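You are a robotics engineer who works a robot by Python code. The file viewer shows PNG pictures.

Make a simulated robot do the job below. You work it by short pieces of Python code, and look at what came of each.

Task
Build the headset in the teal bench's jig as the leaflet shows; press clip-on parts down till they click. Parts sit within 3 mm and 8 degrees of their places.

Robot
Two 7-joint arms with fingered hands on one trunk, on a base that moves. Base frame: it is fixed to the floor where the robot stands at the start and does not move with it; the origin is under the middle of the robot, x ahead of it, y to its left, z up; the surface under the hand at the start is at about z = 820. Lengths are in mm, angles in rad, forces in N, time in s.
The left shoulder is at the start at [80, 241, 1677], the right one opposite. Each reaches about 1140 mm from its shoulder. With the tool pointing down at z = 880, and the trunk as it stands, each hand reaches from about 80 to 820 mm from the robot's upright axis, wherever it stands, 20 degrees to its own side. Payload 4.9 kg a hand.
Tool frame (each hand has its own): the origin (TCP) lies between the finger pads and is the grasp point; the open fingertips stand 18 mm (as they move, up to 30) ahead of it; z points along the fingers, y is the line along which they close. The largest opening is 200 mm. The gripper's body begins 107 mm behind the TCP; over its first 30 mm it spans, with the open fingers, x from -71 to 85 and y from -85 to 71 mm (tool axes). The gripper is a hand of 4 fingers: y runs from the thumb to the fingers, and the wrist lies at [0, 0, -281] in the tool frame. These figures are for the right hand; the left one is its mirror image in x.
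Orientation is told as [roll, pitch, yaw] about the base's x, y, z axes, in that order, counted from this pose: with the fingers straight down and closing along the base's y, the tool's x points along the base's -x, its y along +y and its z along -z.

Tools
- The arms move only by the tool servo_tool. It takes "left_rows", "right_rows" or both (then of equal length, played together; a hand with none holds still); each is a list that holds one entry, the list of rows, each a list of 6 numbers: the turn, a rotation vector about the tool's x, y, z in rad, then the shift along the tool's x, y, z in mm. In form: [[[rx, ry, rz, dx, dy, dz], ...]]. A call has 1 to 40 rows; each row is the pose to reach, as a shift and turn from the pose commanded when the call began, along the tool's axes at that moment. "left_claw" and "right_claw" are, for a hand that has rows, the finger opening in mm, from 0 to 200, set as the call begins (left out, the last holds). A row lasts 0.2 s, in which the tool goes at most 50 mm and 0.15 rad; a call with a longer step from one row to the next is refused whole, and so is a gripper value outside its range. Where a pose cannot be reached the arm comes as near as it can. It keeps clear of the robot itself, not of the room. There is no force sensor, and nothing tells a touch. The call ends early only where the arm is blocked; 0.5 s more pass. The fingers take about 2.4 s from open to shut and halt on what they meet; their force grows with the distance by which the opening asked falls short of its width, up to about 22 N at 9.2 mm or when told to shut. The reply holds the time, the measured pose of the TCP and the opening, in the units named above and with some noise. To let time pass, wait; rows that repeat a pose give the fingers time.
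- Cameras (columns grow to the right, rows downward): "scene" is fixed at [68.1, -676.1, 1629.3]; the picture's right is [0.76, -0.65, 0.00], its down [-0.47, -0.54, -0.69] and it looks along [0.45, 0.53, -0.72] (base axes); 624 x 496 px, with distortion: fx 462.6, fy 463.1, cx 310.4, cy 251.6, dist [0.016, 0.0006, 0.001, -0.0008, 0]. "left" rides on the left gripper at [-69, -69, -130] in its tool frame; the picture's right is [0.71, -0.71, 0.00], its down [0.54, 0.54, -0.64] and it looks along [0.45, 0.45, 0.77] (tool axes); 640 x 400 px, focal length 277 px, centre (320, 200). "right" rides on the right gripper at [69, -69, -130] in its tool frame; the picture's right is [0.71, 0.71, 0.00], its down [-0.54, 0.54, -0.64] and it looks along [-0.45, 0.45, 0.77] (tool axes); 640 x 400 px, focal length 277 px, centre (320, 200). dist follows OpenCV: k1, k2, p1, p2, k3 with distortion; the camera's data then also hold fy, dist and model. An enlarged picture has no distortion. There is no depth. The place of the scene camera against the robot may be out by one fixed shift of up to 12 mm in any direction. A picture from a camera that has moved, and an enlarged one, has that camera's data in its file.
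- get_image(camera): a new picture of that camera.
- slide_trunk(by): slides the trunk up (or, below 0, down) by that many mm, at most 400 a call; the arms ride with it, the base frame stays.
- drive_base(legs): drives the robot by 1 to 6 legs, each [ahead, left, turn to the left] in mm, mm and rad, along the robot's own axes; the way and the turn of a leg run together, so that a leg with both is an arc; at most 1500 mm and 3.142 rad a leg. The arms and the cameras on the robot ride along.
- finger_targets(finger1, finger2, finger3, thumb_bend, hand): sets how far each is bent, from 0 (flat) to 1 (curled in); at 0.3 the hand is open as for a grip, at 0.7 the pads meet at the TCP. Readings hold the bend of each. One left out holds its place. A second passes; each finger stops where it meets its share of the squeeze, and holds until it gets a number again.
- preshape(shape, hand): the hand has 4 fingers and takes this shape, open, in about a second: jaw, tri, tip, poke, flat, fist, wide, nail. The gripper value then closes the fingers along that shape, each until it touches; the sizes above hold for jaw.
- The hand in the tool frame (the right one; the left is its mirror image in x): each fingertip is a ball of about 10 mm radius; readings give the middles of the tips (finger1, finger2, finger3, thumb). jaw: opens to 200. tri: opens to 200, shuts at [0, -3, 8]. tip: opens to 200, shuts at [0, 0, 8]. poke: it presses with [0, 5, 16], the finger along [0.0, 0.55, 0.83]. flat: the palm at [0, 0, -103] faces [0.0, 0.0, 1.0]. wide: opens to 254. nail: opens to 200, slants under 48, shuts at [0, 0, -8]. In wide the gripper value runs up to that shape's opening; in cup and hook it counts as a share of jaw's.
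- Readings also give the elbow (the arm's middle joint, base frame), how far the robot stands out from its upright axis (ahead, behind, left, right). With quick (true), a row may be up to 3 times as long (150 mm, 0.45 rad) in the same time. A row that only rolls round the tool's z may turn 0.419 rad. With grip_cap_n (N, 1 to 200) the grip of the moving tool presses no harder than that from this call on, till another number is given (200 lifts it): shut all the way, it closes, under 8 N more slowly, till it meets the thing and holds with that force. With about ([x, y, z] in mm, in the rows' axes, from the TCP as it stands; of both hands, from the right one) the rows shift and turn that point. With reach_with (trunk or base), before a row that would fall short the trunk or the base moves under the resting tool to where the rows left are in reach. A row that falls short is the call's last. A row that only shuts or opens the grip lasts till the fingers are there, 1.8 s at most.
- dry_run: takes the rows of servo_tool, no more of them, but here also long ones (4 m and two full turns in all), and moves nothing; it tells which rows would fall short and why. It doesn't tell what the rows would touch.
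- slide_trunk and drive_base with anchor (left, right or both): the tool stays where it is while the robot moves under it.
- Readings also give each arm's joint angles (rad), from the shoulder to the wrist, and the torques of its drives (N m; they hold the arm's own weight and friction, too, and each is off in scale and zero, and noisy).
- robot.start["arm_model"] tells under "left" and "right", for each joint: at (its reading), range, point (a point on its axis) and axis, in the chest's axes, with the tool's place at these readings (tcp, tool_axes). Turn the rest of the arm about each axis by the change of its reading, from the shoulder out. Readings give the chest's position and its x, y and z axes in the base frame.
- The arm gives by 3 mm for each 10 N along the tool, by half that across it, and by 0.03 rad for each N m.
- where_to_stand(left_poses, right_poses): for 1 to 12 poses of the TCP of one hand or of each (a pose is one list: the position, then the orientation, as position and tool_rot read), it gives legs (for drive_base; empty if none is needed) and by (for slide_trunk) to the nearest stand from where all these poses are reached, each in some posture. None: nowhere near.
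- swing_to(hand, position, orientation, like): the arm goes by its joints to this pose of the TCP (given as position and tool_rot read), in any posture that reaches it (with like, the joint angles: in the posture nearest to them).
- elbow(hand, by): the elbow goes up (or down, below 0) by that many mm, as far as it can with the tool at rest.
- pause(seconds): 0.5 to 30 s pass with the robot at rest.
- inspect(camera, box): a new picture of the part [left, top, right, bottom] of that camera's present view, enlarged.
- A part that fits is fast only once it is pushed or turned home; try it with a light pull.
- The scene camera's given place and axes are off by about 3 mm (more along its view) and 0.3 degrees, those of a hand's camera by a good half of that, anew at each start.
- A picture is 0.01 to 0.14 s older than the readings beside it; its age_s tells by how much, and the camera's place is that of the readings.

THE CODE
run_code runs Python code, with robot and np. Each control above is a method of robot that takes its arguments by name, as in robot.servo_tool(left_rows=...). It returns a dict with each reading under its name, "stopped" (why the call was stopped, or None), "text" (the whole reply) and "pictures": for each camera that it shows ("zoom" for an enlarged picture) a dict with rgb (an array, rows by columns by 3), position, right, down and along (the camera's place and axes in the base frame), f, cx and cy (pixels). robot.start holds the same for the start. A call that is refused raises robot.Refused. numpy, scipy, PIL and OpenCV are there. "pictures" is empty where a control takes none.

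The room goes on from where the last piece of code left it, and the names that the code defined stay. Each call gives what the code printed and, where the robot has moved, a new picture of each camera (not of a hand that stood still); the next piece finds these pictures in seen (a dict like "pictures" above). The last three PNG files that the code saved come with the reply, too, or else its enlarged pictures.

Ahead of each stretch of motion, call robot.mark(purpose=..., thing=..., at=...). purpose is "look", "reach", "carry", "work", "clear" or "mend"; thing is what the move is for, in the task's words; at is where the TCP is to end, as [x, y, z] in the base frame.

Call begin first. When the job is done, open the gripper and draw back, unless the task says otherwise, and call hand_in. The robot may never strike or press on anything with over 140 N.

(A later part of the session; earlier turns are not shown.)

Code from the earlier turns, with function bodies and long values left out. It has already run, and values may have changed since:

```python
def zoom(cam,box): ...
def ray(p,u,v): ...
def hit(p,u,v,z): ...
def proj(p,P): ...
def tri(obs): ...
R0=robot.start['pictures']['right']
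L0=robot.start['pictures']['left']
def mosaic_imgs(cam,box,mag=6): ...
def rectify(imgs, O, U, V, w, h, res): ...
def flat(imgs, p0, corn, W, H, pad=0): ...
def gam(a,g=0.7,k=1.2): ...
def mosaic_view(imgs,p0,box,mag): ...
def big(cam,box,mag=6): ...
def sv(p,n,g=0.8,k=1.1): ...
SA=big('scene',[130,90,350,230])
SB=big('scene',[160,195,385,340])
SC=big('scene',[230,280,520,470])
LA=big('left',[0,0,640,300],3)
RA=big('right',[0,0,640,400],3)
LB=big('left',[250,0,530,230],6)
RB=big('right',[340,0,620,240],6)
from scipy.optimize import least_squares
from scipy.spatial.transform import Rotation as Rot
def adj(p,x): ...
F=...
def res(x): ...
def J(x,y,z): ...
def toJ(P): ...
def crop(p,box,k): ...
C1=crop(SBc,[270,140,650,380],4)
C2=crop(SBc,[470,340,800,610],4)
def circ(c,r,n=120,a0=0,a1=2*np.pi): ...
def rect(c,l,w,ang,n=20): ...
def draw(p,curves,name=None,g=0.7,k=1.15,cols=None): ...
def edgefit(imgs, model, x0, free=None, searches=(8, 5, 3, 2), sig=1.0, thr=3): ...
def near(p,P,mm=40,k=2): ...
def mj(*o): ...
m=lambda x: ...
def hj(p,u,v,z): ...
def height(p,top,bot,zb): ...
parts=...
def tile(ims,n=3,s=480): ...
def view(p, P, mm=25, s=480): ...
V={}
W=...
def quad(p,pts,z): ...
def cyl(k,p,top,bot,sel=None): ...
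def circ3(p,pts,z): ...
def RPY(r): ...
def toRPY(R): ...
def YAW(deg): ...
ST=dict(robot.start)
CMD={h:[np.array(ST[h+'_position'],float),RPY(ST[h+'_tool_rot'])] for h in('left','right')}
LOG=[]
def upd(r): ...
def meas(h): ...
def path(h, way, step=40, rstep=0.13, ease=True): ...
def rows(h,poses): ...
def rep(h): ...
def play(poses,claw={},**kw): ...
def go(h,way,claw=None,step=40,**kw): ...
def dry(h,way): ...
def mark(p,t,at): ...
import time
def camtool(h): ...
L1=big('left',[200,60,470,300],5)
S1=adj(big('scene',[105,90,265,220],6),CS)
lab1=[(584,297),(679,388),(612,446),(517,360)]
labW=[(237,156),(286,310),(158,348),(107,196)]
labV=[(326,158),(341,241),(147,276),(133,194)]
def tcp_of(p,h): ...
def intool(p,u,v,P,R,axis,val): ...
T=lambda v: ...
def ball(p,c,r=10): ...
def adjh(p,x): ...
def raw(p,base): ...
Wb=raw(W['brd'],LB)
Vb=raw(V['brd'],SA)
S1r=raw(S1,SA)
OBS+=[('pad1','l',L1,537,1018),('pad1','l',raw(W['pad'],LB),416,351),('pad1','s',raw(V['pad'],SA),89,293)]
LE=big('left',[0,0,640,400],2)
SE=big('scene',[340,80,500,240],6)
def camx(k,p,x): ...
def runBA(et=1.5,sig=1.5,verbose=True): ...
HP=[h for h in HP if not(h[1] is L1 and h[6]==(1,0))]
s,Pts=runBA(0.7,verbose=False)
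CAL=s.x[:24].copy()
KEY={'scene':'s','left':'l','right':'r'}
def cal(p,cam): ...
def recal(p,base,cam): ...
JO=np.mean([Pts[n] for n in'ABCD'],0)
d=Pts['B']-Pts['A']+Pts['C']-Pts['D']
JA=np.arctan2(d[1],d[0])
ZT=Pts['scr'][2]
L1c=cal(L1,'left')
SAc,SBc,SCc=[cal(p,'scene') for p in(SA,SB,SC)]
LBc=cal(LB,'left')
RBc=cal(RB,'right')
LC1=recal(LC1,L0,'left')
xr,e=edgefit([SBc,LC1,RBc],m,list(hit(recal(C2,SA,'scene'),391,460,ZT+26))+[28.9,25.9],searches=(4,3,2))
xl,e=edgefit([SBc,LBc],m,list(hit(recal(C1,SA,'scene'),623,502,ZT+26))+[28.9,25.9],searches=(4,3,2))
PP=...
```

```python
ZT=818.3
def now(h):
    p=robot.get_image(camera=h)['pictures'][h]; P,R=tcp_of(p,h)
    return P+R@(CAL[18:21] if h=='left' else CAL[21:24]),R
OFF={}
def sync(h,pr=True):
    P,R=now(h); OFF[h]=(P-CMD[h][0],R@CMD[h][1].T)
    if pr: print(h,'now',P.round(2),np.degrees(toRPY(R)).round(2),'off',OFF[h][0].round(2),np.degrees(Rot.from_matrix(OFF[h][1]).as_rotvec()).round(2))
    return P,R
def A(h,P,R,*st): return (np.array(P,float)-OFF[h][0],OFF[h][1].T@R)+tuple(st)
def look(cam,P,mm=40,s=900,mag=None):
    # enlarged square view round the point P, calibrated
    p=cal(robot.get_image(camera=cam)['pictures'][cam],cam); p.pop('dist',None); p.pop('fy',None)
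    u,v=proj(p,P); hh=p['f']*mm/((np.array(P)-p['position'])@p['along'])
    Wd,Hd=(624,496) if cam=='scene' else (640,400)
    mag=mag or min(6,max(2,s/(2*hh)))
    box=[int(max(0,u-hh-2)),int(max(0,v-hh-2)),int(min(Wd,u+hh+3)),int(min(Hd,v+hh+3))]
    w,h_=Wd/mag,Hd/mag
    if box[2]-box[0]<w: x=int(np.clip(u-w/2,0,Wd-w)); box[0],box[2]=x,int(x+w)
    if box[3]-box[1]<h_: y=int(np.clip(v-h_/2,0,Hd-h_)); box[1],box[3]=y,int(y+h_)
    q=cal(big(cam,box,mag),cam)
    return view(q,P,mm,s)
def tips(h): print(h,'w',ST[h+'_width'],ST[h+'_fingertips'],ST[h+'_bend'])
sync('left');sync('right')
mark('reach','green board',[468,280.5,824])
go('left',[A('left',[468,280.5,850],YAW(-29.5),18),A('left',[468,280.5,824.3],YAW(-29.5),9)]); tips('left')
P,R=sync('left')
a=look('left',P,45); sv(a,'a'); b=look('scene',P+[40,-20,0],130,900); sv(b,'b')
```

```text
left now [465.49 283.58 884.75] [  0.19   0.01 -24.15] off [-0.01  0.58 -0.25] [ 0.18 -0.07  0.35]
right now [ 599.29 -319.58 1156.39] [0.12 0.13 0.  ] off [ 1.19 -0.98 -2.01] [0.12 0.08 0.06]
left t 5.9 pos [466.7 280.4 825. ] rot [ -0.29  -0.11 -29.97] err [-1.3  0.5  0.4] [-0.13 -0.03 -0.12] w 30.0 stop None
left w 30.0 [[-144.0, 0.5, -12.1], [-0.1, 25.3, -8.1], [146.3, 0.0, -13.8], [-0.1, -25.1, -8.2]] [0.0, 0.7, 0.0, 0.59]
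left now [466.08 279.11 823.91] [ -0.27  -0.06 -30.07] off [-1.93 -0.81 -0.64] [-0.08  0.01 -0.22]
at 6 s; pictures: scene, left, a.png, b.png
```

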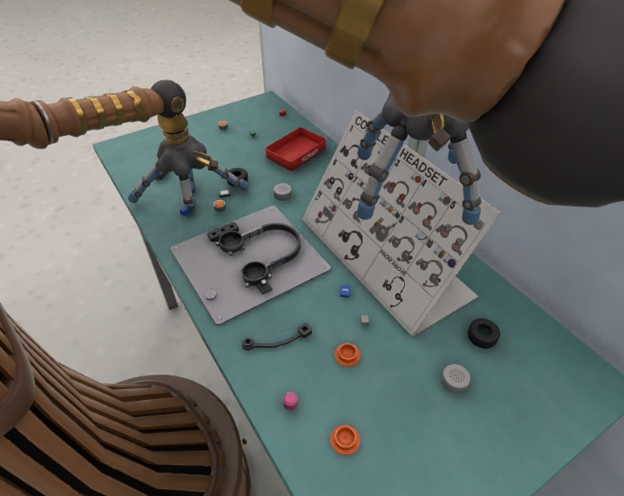

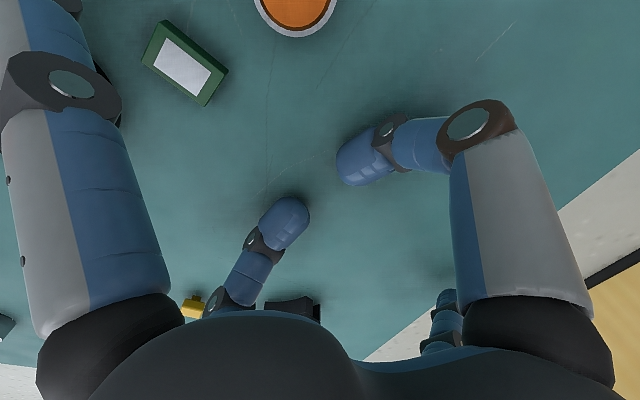

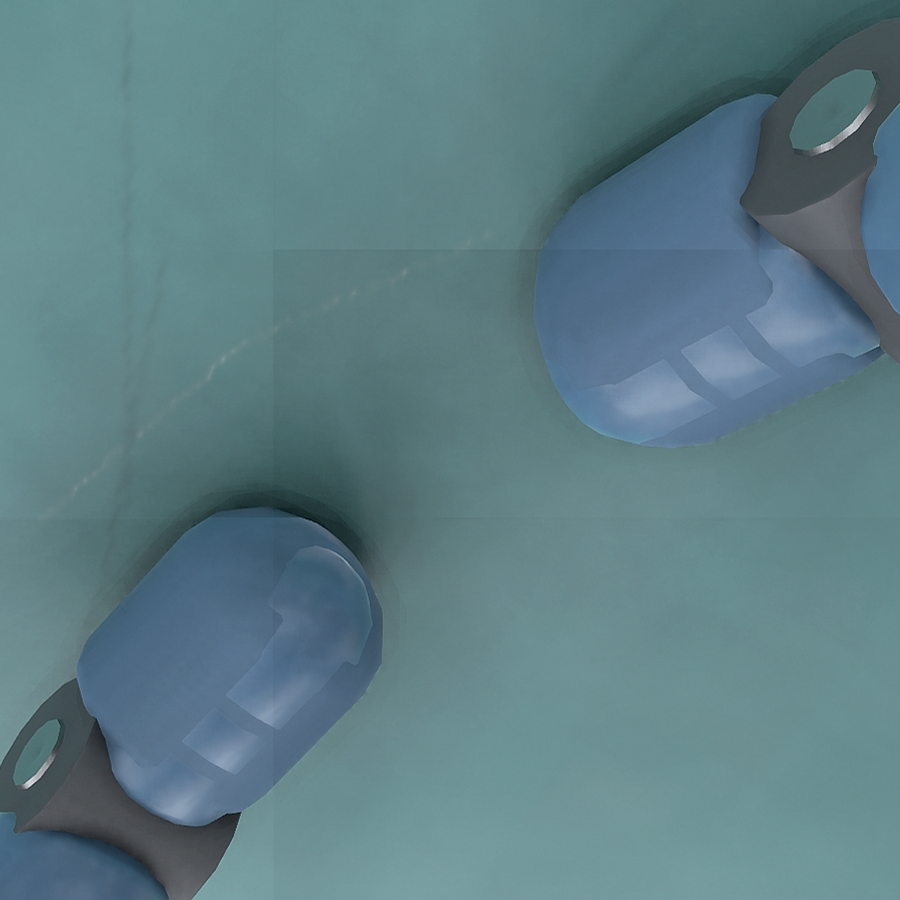

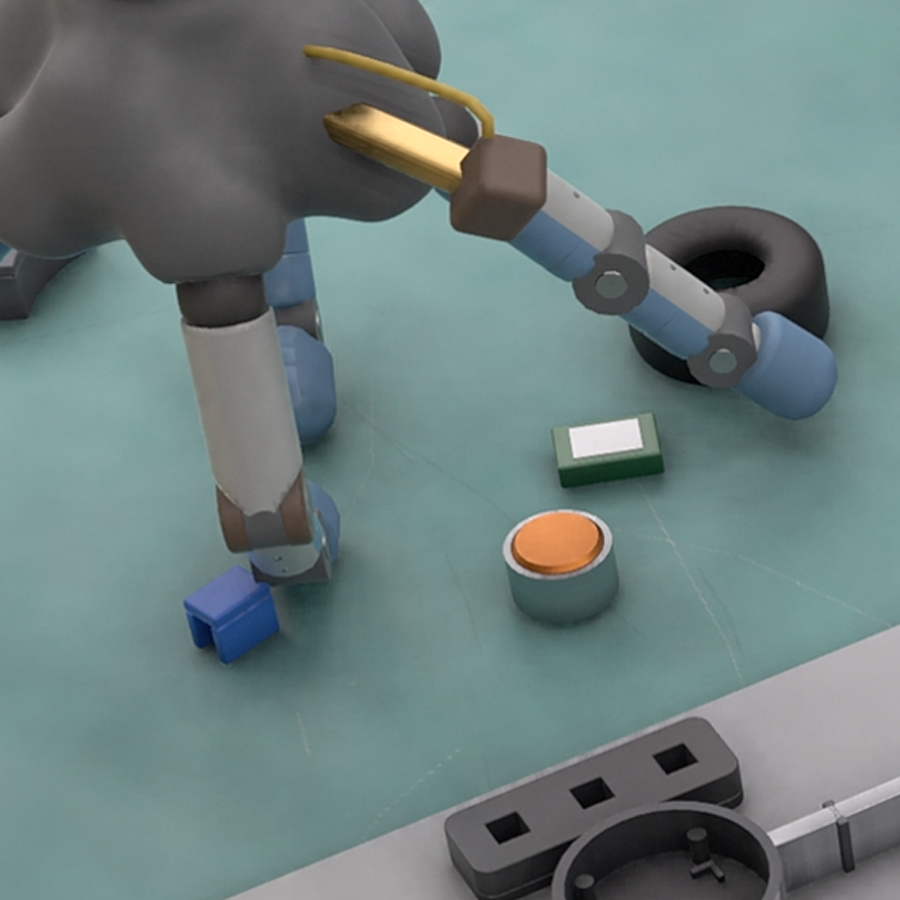

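```python
La=a;Sa=b
old=rect([468,280.5,ZT+7.5],29,19.4,np.radians(-24.5))
T=lambda v:P+R@np.array(v,float)
draw(La,[old,rect([468,280.5,ZT],29,19.4,np.radians(-24.5))]+[ball(La,T(v)) for v in ST['left_fingertips']],'a')
print('scratch',tri([(L1c,319,397),(La,40,518)]),tri([(L1c,652,208),(La,492,232)]),tri([(L1c,388,342),(La,131,440)]))
print(hit(La,40,518,ZT),Pts['scr2'])
B0=hit(Sa,606,437,ZT+8.3);print(B0)
Lb=look('left',B0,30);sv(Lb,'b')
Sb=look('scene',B0,30,600);sv(Sb,'c')
print(LOG[-1])
```

```text
scratch (array([505.72 , 304.187, 817.236]), [0.4, 0.4]) (array([468.337, 257.141, 818.755]), [0.4, 0.4]) (array([497.857, 291.702, 816.484]), [0.5, 0.5])
[505.268 303.377 818.3  ] [506.025 303.774 817.813]
[541.781 231.603 826.6  ]
{'stopped': None, 't': 5.9, 'left_position': [466.7, 280.4, 825.0], 'left_tool_rot': [-0.005, -0.002, -0.523], 'left_width': 30.0, 'left_shape': 'nail', 'left_bend': [0.0, 0.7, 0.0, 0.59], 'left_fingertips': [[-144.0, 0.5, -12.1], [-0.1, 25.3, -8.1], [146.3, 0.0, -13.8], [-0.1, -25.1, -8.2]], 'left_joint angles': [0.077, -0.117, 0.028, 1.491, 0.009, -1.374, 0.941], 'left_joint torques': [1.31, 11.81, -0.49, 16.04, 0.07, 0.18, -0.01], 'left_elbow': [68.0, 241.8, 1228.4], 'right_position': [598.1, -318.5, 1158.2], 'right_tool_rot': [0.002, 0.003, -0.001], 'right_width': 199.9, 'right_shape': 'jaw', 'right_bend': [0.3, 0.3, 0.3, 0.3], 'right_fingertips': [[109.6, 0.2, 7.7], [0.6, 109.3, 8.2], [-109.9, -0.3, 8.4], [-0.3, -109.9, 8.4]], 'right_joint angles': [1.115, 1.234, -1.855, 1.89, 1.159, -1.422, -0.714], 'right_joint torques': [-2.98, 26.64, 16.24, 7.08, 0.48, 0.06, -0.47], 'right_elbow': [301.6, -597.9, 1520.8], "left joints allow a turn about the tool's z of": [4.014, -2.094], 'trunk travel left (down, up)': [-695.0, 145.0], 'robot x, y,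 heading': [-2.2, -1.6, 0.001], 'stands out': [719.0, 300.0, 369.0, 686.0], 'chest position': [5.9, -1.3, 1677.3], 'chest axes': [[1.0, 0.0, -0.0033], [0.0, 1.0, 0.0011], [0.0033, -0.0011, 1.0]]}
at 6 s; pictures: a.png, b.png, c.png
```

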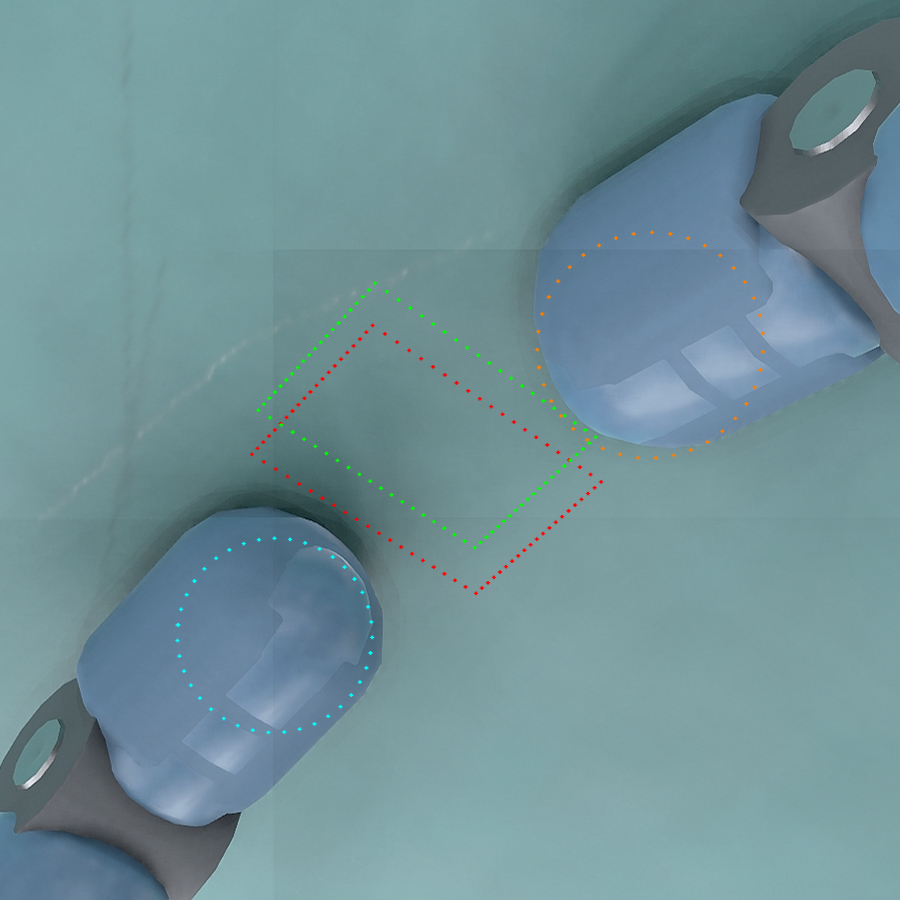

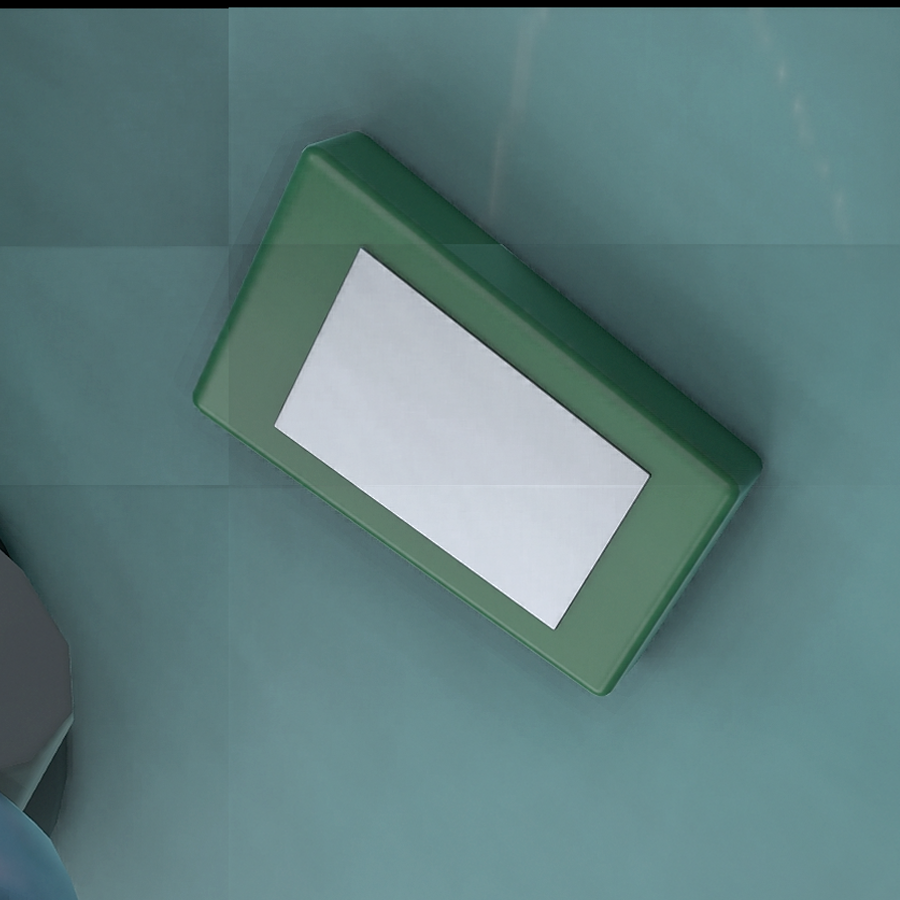

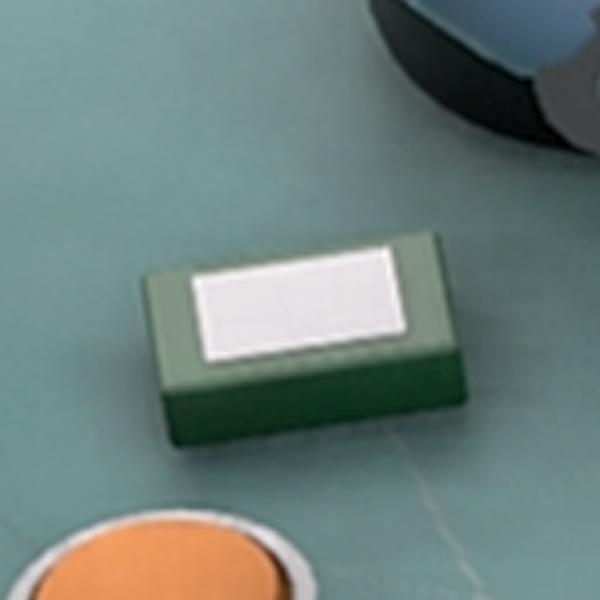

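```python
lb=[(360,247),(651,475),(555,630),(274,426)]; ls=[(390,246),(191,275),(205,363),(406,333)]
print(quad(Lb,lb,ZT+8.2),quad(Sb,ls,ZT+8.2))
for a_,b_ in zip(lb,[ls[3],ls[2],ls[1],ls[0]]): print(tri([(Lb,*a_),(Sb,*b_)]))
mark('mend','green board',[541.8,231.6,888])
go('left',[A('left',[468,279,860],YAW(-29),20),A('left',[500,258,884],YAW(-28),40),A('left',[541.8,231.6,888],YAW(-27),40)])
r=upd(robot.preshape(shape='tip',hand='left')); tips('left')
go('left',[A('left',[541.8,231.6,880],YAW(-27))],claw=42); tips('left')
P,R=sync('left')
La=look('left',[541.8,231.6,850],60); sv(La,'a'); Sa=look('scene',P,110,900); sv(Sa,'b')
```

```text
(array([540.9, 231.4, 826.5]), np.float64(20.0), np.float64(152.9), np.float64(13.9), np.float64(62.8)) (array([541.3, 231.5, 826.5]), np.float64(19.9), np.float64(152.5), np.float64(14.3), np.float64(-117.5))
(array([546.852, 220.725, 826.315]), [0.1, 0.1])
(array([528.985, 229.749, 826.504]), [0.1, 0.1])
(array([535.31 , 241.962, 826.918]), [0.2, 0.2])
(array([553.173, 233.065, 826.561]), [0.2, 0.2])
left t 7.5 pos [543.3 234.1 888.4] rot [  0.17   0.06 -27.04] err [-0.4  1.7 -0.2] [ 0.1  -0.01 -0.27] w 30.0 stop None
left w 189.3 [[-144.0, 0.5, -12.1], [0.5, 106.4, 8.9], [146.3, 0.0, -13.8], [-0.3, -106.1, 8.5]] [0.0, 0.31, 0.0, 0.33]
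left t 9.1 pos [543.8 234.3 881.1] rot [  0.23  -0.11 -27.1 ] err [0.1 1.9 0.5] [ 0.07 -0.19 -0.32] w 172.8 stop None
left w 172.8 [[-141.5, 0.1, -9.3], [0.4, 93.1, 7.8], [146.3, 0.0, -13.8], [-0.1, -91.8, 7.7]] [0.0, 0.37, 0.0, 0.35]
left now [542.64 232.5  880.99] [  0.29  -0.04 -26.92] off [-1.09  0.09  0.35] [ 0.15 -0.16 -0.15]
at 10 s; pictures: scene, left, a.png, b.png
```

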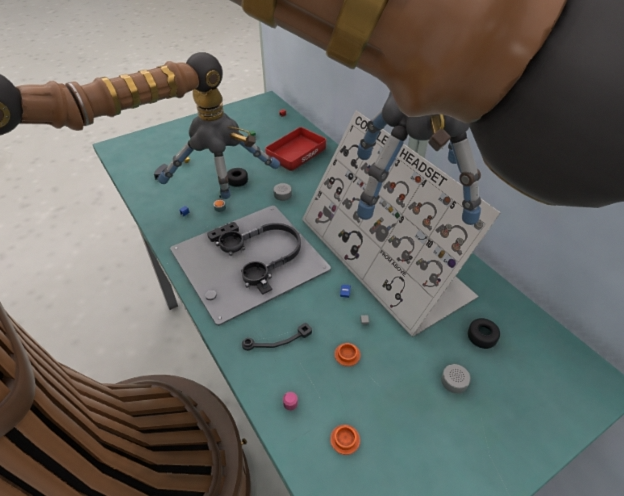

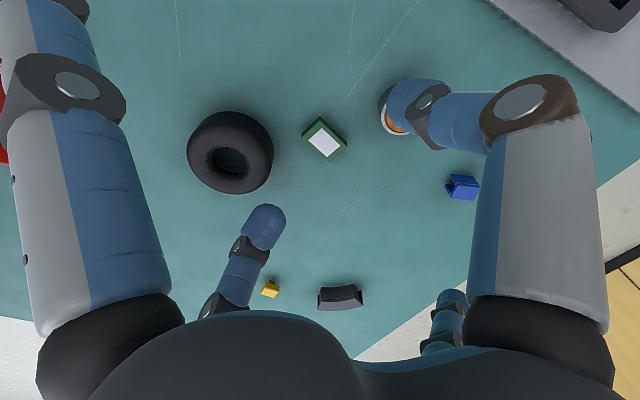

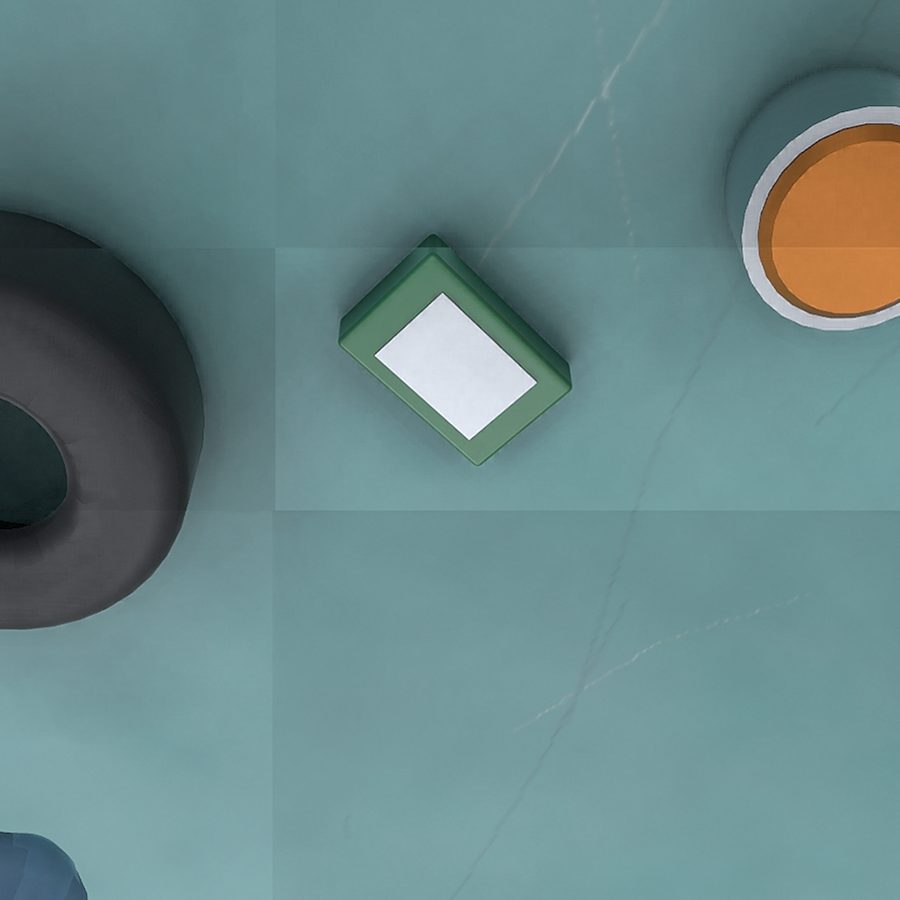

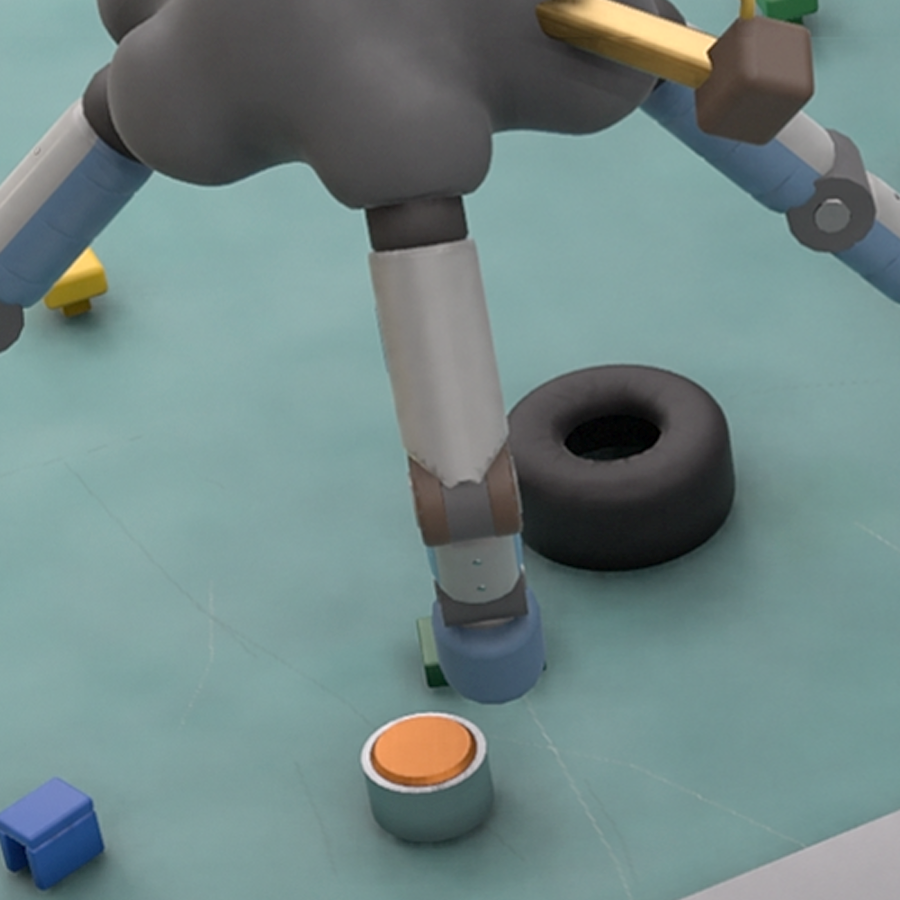

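```python
print(quad(La,[(443,292),(537,382),(469,440),(374,356)],ZT+8.2))
mark('reach','green board',[541,231.4,837])
go('left',[A('left',[541.2,231.4,872],YAW(-27.1),3),A('left',[541.2,231.4,848],YAW(-27.1),8)]); tips('left')
P,R=sync('left')
La=look('left',[541,231.4,828],45,700); T=lambda v:P+R@np.array(v,float)
draw(La,[ball(La,T(v)) for v in ST['left_fingertips']],'a'); Sa=look('scene',P,70,600); sv(Sa,'b')
```

```text
(array([540.7, 231.9, 826.5]), np.float64(19.8), np.float64(152.9), np.float64(14.1), np.float64(63.1))
left t 12.2 pos [543.  232.2 847.8] rot [ -0.34   0.23 -26.99] err [0.7 0.9 0.1] [-0.05  0.2  -0.03] w 41.7 stop None
left w 41.7 [[-145.8, -0.5, -12.4], [0.1, 31.9, 7.5], [144.7, -0.1, -12.0], [-0.1, -30.9, 8.2]] [0.0, 0.62, 0.0, 0.62]
left now [542.26 230.51 847.69] [ -0.24   0.23 -26.94] off [-0.03 -0.79  0.04] [0.04 0.16 0.02]
at 12 s; pictures: scene, left, a.png, b.png
```

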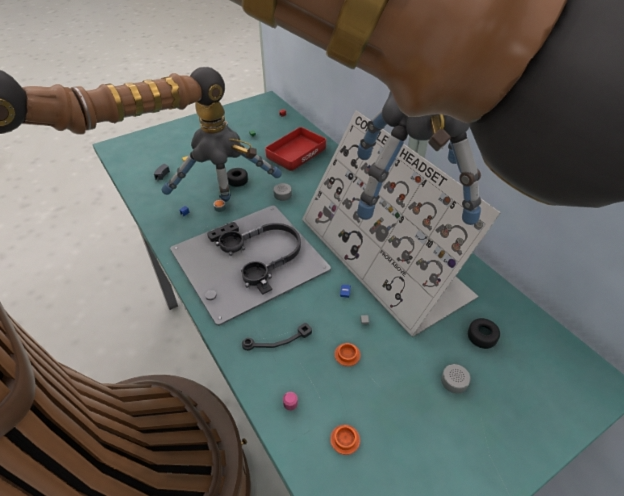

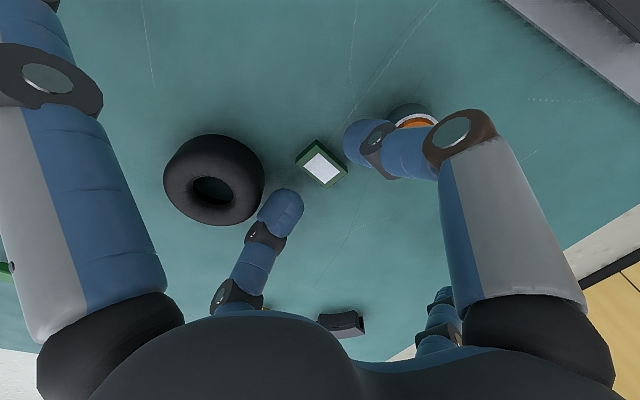

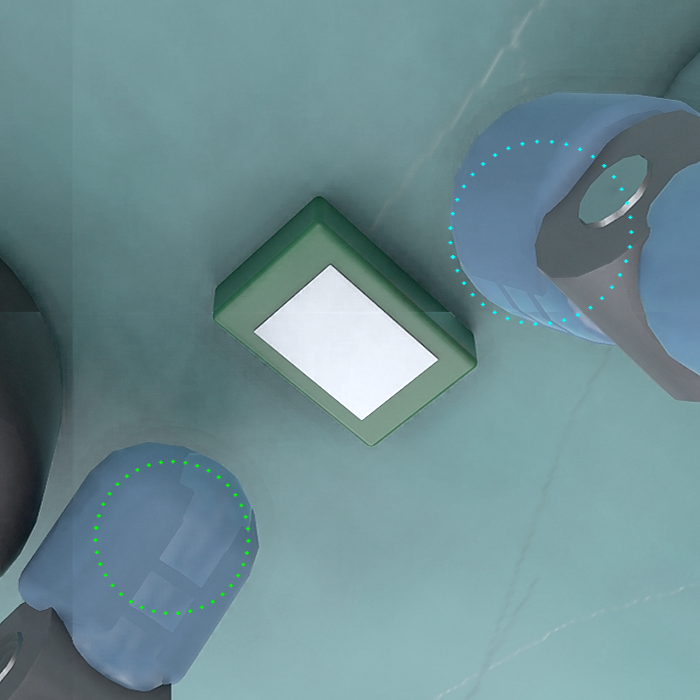

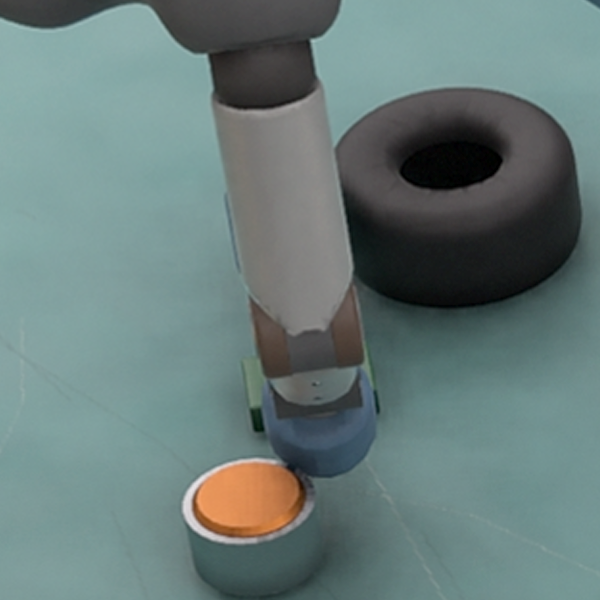

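```python
print('thumb pin',intool(La,613,190,P,R,0,-10.3))
print(quad(La,[(331,264),(438,360),(363,420),(254,331)],ZT+8.2))
Lf=look('left',P,95,800); sv(Lf,'a')
mdr=lambda x:[circ(x[:3],x[3]),circ(x[:3],x[4])]
Sd=look('scene',[500.5,190.3,830],25,400)
x,e=edgefit([Sd],mdr,[500.5,190.3,ZT+16,15.2,13],free=[0,1,3]); print(x,e, R.T@(x[:3]-P)); draw(Sd,mdr(x),'b');
```

```text
thumb pin [-10.3 -44.7 -14.4]
(array([541.2, 231.8, 826.5]), np.float64(20.0), np.float64(152.7), np.float64(13.8), np.float64(62.9))
[500.568 191.729 834.3    15.055  13.   ] (0.26, 214, 236) [ 19.545 -53.405  13.698]
at 12 s; pictures: a.png, b.png
```

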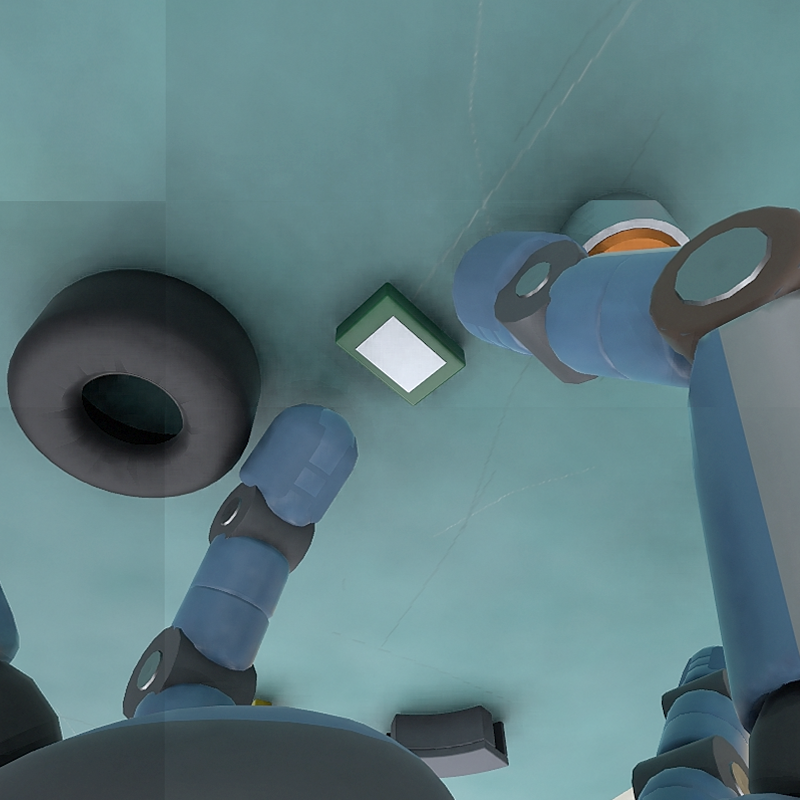

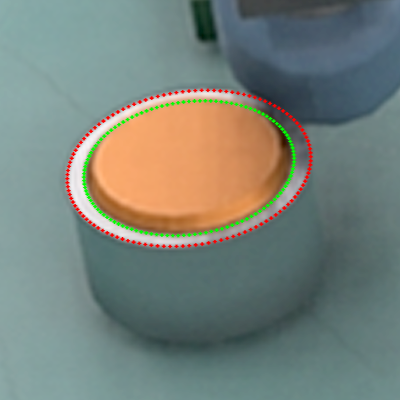

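```python
go('left',[A('left',[541.1,231.7,837.2],YAW(-27.2),3)],claw=32); tips('left')
P,R=sync('left')
La=look('left',[541,231.4,826],35,600); T=lambda v:P+R@np.array(v,float)
draw(La,[ball(La,T(v)) for v in ST['left_fingertips']],'a');
```

```text
left t 13.4 pos [540.7 234.  837.6] rot [ -0.34   0.11 -26.99] err [-0.4  1.5  0.4] [-0.21  0.42  0.23] w 33.5 stop None
left w 33.5 [[-144.2, 0.4, -12.2], [-0.1, 23.0, 6.6], [143.6, 0.1, -12.7], [0.3, -23.4, 6.9]] [0.0, 0.66, 0.0, 0.63]
left now [540.92 233.44 837.2 ] [ -0.29   0.12 -27.  ] off [-0.2   0.95  0.05] [-0.16  0.4   0.22]
at 13 s; pictures: scene, left, a.png
```

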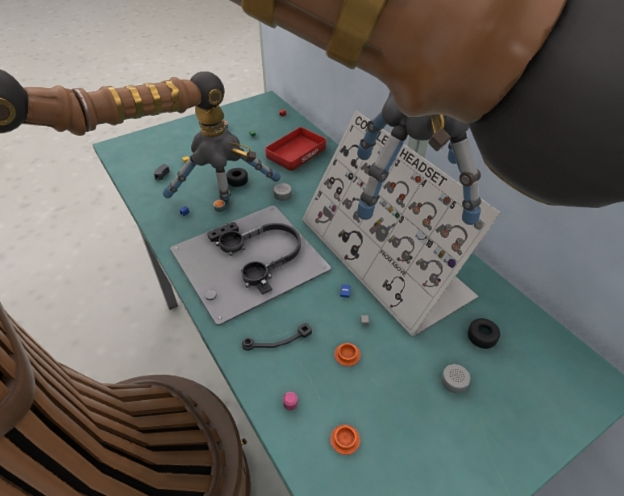

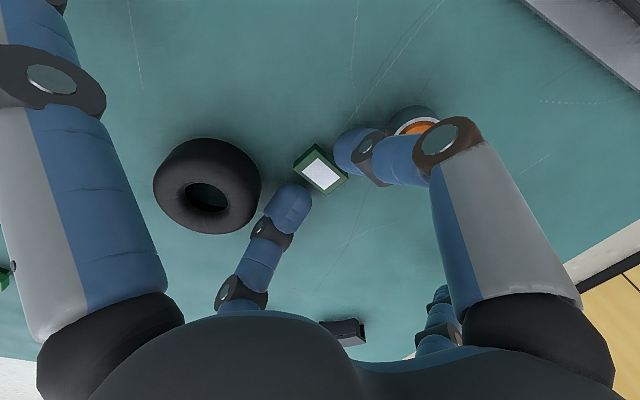

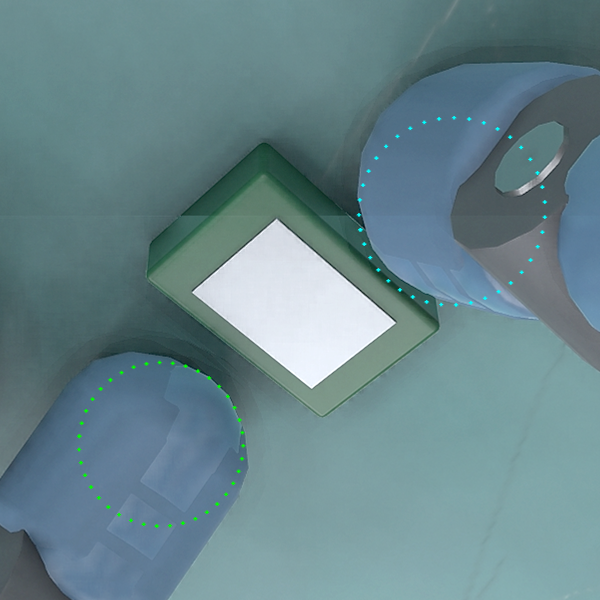

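```python
def nudge(h,d,n=1,claw=None,hold=0,**kw):
    p,R=CMD[h]; d=np.array(d,float)
    return play({h:[(p+d*k/n,R) for k in range(1,n+1)]+[(p+d,R)]*hold},{h:claw},**kw)
print(LOG[-1]['left_joint torques'],LOG[-2]['left_joint torques'])
nudge('left',[0,-0.8,1.0],claw=0,hold=3,grip_cap_n=7); tips('left')
P,R=sync('left')
La=look('left',[541,231.4,826],35,600); T=lambda v:P+R@np.array(v,float)
draw(La,[ball(La,T(v)) for v in ST['left_fingertips']],'a');
```

```text
[1.35, 16.06, -0.33, 15.18, -0.1, 0.19, -0.1] [1.2, 15.56, -0.28, 16.34, 0.06, 0.05, -0.03]
left t 14.7 pos [541.  233.5 838.5] rot [  0.06  -0.46 -27.1 ] err [-0.1  1.8  0.3] [-0.12 -0.27  0.12] w 15.3 stop None
left w 15.3 [[-138.9, 0.2, -8.0], [0.0, 17.3, 8.5], [139.2, 0.0, -7.2], [-0.3, -17.4, 7.9]] [0.1, 0.67, 0.0, 0.67]
left now [540.92 231.85 839.03] [  0.09  -0.4  -26.95] off [-0.21  0.15  0.87] [-0.06 -0.24  0.27]
at 15 s; pictures: scene, left, a.png
```

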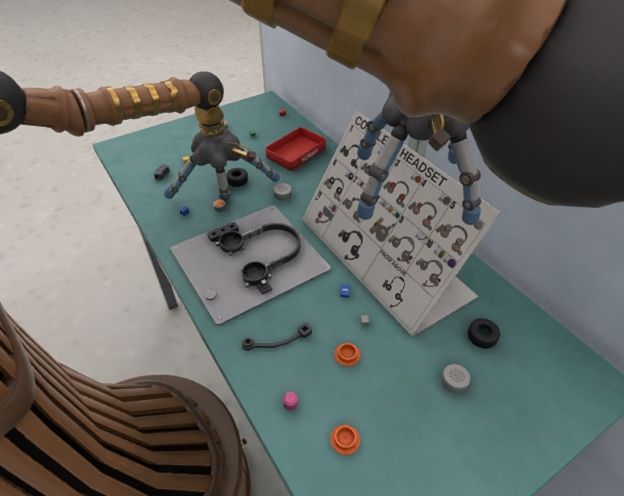

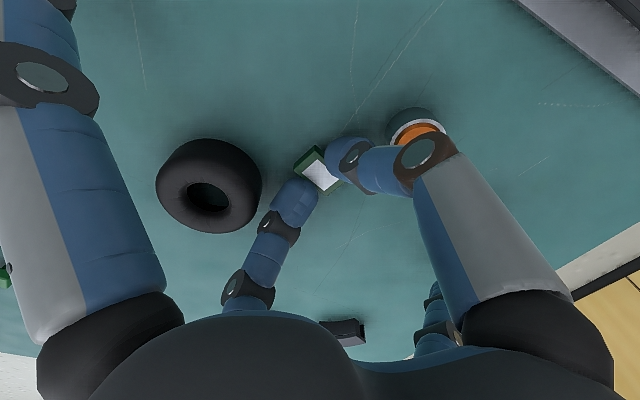

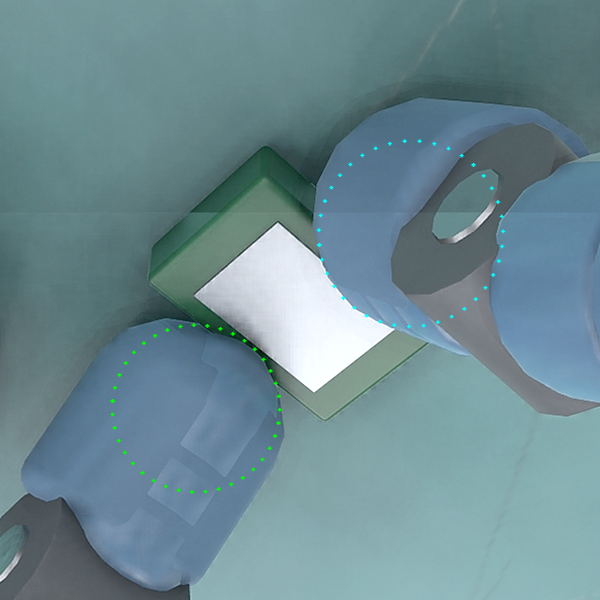

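```python
mark('carry','green board',[427,-66.7,868])
nudge('left',[0,0,32],n=5); tips('left')
P,R=sync('left')
La=look('left',P+[0,0,-13],35,600); sv(La,'a'); Sa=look('scene',P+[0,0,-13],35,400); sv(Sa,'b')
```

```text
left t 16.2 pos [540.7 233.9 871.1] rot [  0.06  -0.46 -27.1 ] err [-0.4  2.2  0.9] [-0.12 -0.27  0.12] w 0.0 stop None
left w 0.0 [[-145.5, 0.6, -14.3], [-0.2, 8.2, 8.8], [146.1, 0.0, -13.2], [-0.1, -8.0, 8.8]] [0.0, 0.7, 0.0, 0.7]
left now [539.83 231.64 870.1 ] [  0.08  -0.42 -27.01] off [-1.29 -0.05 -0.06] [-0.08 -0.25  0.2 ]
at 16 s; pictures: scene, left, a.png, b.png
```

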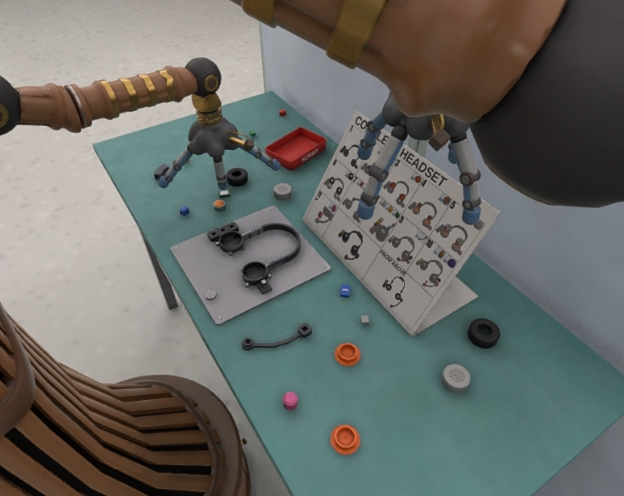

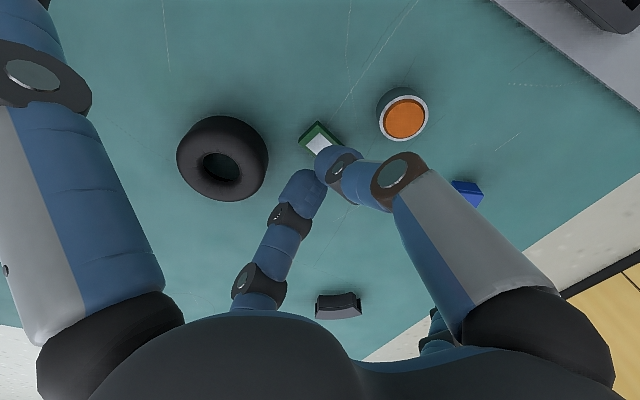

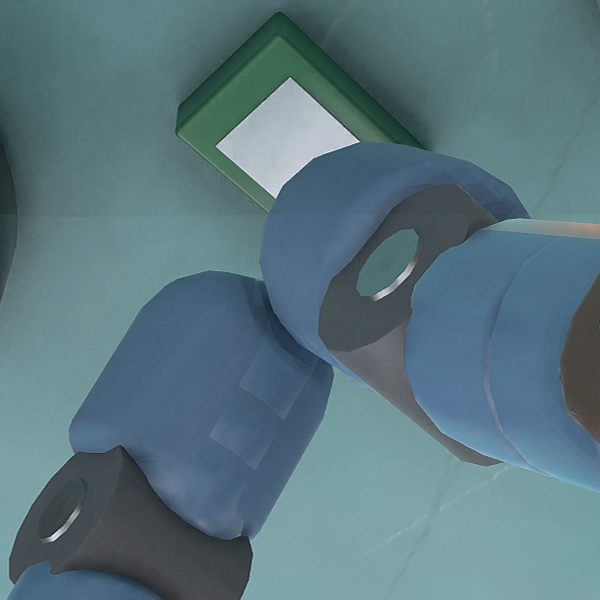

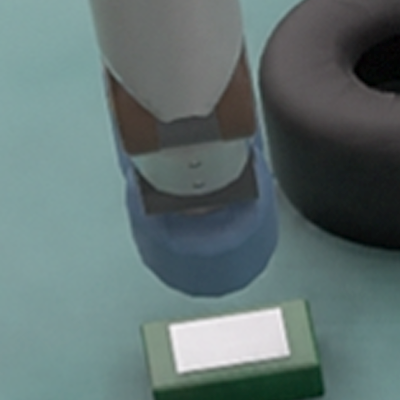

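```python
def rawof(p): return raw(p,p['raw'])
PIN=[(L1,946,335,-1,(-25.2,-6.4)),(L1,262,890,1,(24.5,-7.9)),(rawof(Lf),533,280,-1,(-30.9,8.2)),(rawof(Lf),231,514,1,(31.9,7.5)),
(rawof(La),388,265,-1,(-8.0,8.8)),(rawof(La),63,510,1,(8.2,8.8)),(LA,1562,81,-1,(-109.6,7.7)),(LA,606,842,1,(109.7,7.6))]
for p,u,v,sg,tp in PIN:
    P,R=tcp_of(p,'left'); P=P+R@CAL[18:21]; q=intool(cal(p,'left'),u,v,P,R,0,-10.3); d=np.array(tp)-q[1:]
    print(q,tp,round(np.linalg.norm(d),2),round(np.degrees(np.arctan2(-sg*d[0],d[1])),1))
def f(x):
    out=[]
    for p,u,v,sg,tp in PIN:
        P,R=tcp_of(p,'left'); P=P+R@CAL[18:21]; c=cal(p,'left'); c['position']=c['position']+R@x[:3]
        o,d=ray(c,u,v); o=R.T@(o-P); d=R.T@d; q=o+d*(-10.3-o[0])/d[0]
        out.append((np.linalg.norm(np.array(tp)-q[1:])-x[3])/0.4)
    return np.r_[out,x[:3]/np.array([.7,.7,2])]
s_=least_squares(f,[0,0,0,26]); print(s_.x,s_.fun, np.sqrt(np.diag(np.linalg.inv(s_.jac.T@s_.jac))))
print(quad(La,[(290,76),(0,0),(0,0),(216,147)],ZT+8.2)[0], hit(La,290,76,ZT+8.2),hit(La,216,147,ZT+8.2))
```

```text
[-10.3 -52.6 -14.8] (-25.2, -6.4) 28.66 73.0
[-10.3  48.9 -15.6] (24.5, -7.9) 25.59 72.5
[-10.3 -44.8 -14.7] (-30.9, 8.2) 26.79 31.3
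[-10.3  49.7 -10.8] (31.9, 7.5) 25.53 44.2
[-10.3 -21.7 -14.3] (-8.0, 8.8) 26.86 30.7
[-10.3  26.2 -11.1] (8.2, 8.8) 26.83 42.1
[ -10.3 -107.2  -18.3] (-109.6, 7.7) 26.11 -5.3
[-10.3 106.8 -18.2] (109.7, 7.6) 25.96 -6.4
[-0.301  0.827 -2.425 28.041] [ 1.028 -1.212 -0.246 -0.663 -0.251  2.444 -0.114 -0.986 -0.429  1.182 -1.212] [0.369 0.435 1.234 0.607]
[565.3 223.3 826.5] [545.317 219.365 826.5  ] [551.432 231.971 826.5  ]
at 16 s; pictures: none, as the robot has not moved
```

```python
mark('mend','green board',[541,231.7,885])
go('left',[A('left',[541,231.7,885],YAW(-13))],grip_cap_n=200)
r=upd(robot.preshape(shape='nail',hand='left'))
sync('left')
mark('reach','green board',[541,231.7,822])
p,R=CMD['left']
nudge('left',[0,0,-12],n=10,claw=38); tips('left')
nudge('left',[0,0,-30],n=4); tips('left')
P,R=sync('left')
La=look('left',[541,231.7,830],60,700); T=lambda v:P+R@np.array(v,float)
draw(La,[ball(La,T(v)) for v in ST['left_fingertips']],'a'); Sa=look('scene',P+[0,0,-10],70,600); sv(Sa,'b')
```

```text
left t 17.1 pos [542.  233.9 883.7] rot [  0.06   0.29 -13.01] err [-0.3  2.2 -1.4] [0.04 0.02 0.2 ] w 0.0 stop None
left now [541.34 231.82 883.47] [  0.01   0.38 -13.13] off [-0.96  0.07 -1.59] [0.02 0.12 0.07]
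left t 20.5 pos [542.5 232.2 872.4] rot [  0.11   0.23 -13.18] err [ 0.2  0.5 -0.7] [ 0.09 -0.05  0.03] w 52.3 stop None
left w 52.3 [[-142.8, 0.6, -11.0], [1.3, 32.6, -8.0], [146.0, 0.1, -12.8], [0.0, -38.9, -0.5]] [0.0, 0.66, 0.0, 0.53]
left t 21.8 pos [542.7 232.8 844.1] rot [  0.     0.4  -13.24] err [0.4 1.1 1. ] [ 0.01  0.14 -0.03] w 38.4 stop None
left w 38.4 [[-146.5, 0.5, -14.2], [0.3, 29.1, -8.0], [145.9, 0.4, -14.0], [0.1, -28.9, -8.0]] [0.0, 0.68, 0.0, 0.57]
left now [542.2  231.55 841.75] [  0.07   0.39 -13.24] off [-0.09 -0.2  -1.31] [ 0.08  0.11 -0.03]
at 22 s; pictures: scene, left, a.png, b.png
```

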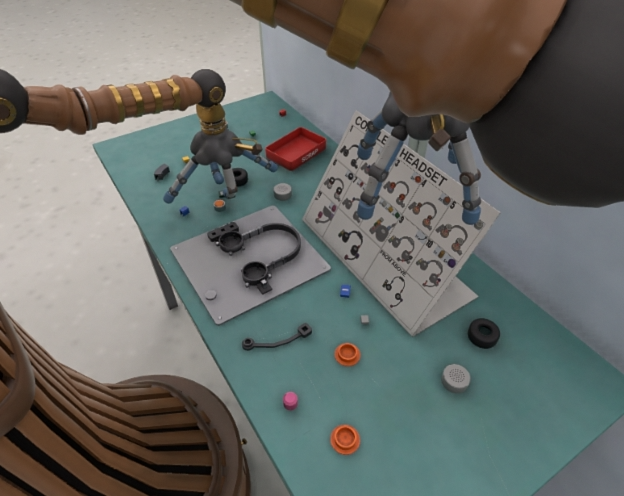

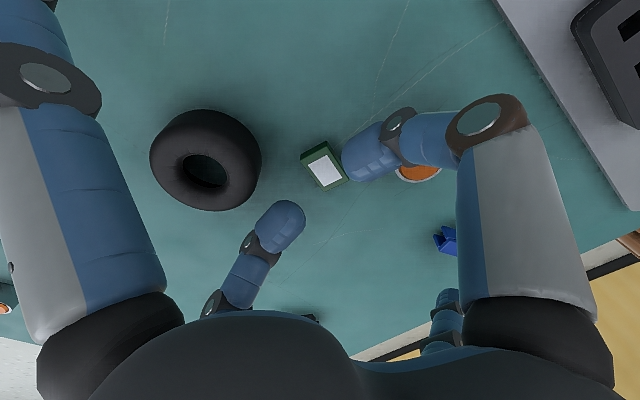

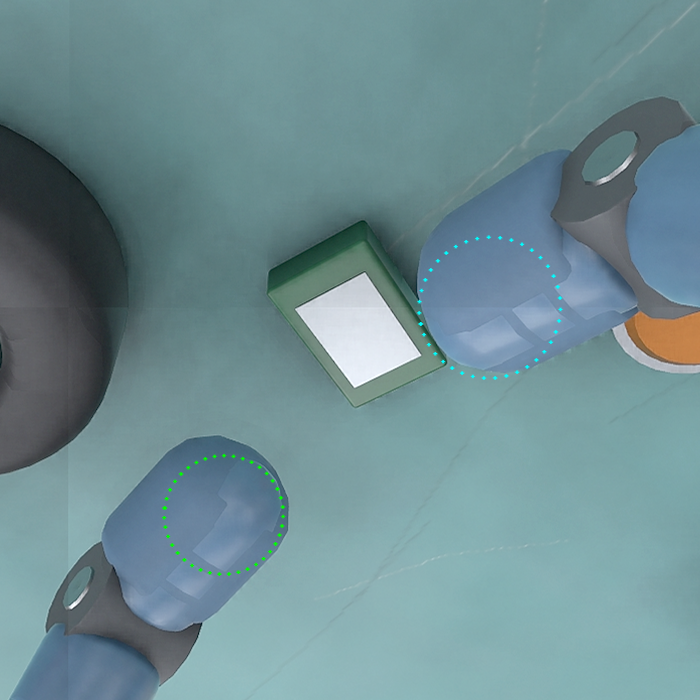

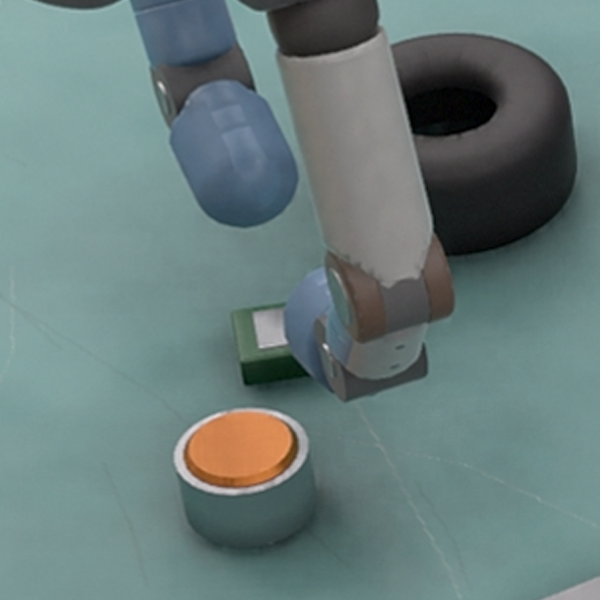

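```python
def sync(h,pr=True):
    P,R=now(h)
    for i in range(6):
        time.sleep(0.3); P2,R=now(h)
        if np.linalg.norm(P2-P)<0.03: break
        P=P2
    P=P2; OFF[h]=(P-CMD[h][0],R@CMD[h][1].T)
    if pr: print(h,'now',P.round(2),np.degrees(toRPY(R)).round(2),'off',OFF[h][0].round(2),np.degrees(Rot.from_matrix(OFF[h][1]).as_rotvec()).round(2),i)
    return P,R
print(quad(La,[(364,272),(421,355),(354,388),(295,305)],ZT+8.2))
P,R=sync('left')
d=np.array([541.1,231.7,822.3])-P
nudge('left',d,n=8); tips('left')
P,R=sync('left'); print(ST['left_joint torques'])
La=look('left',[541,231.7,825],40,600); T=lambda v:P+R@np.array(v,float)
draw(La,[ball(La,T(v)) for v in ST['left_fingertips']],'a');
```

```text
(array([540.4, 229.7, 826.5]), np.float64(20.1), np.float64(152.5), np.float64(13.5), np.float64(62.2))
left now [542.2  231.55 841.75] [  0.07   0.39 -13.24] off [-0.09 -0.2  -1.31] [ 0.08  0.11 -0.03] 0
left t 23.7 pos [541.2 233.7 822.7] rot [  0.     0.4  -13.24] err [ 0.   1.8 -0.9] [ 0.01  0.14 -0.03] w 38.4 stop None
left w 38.4 [[-145.7, -0.5, -12.7], [0.3, 29.1, -8.0], [145.9, 0.4, -14.0], [0.1, -28.9, -8.0]] [0.0, 0.68, 0.0, 0.57]
left now [541.09 233.17 823.44] [  0.1    0.42 -13.27] off [-0.1   1.28 -0.17] [ 0.12  0.14 -0.06] 0
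[1.1, 16.18, -0.55, 16.02, 0.0, 0.09, -0.01]
at 24 s; pictures: scene, left, a.png
```

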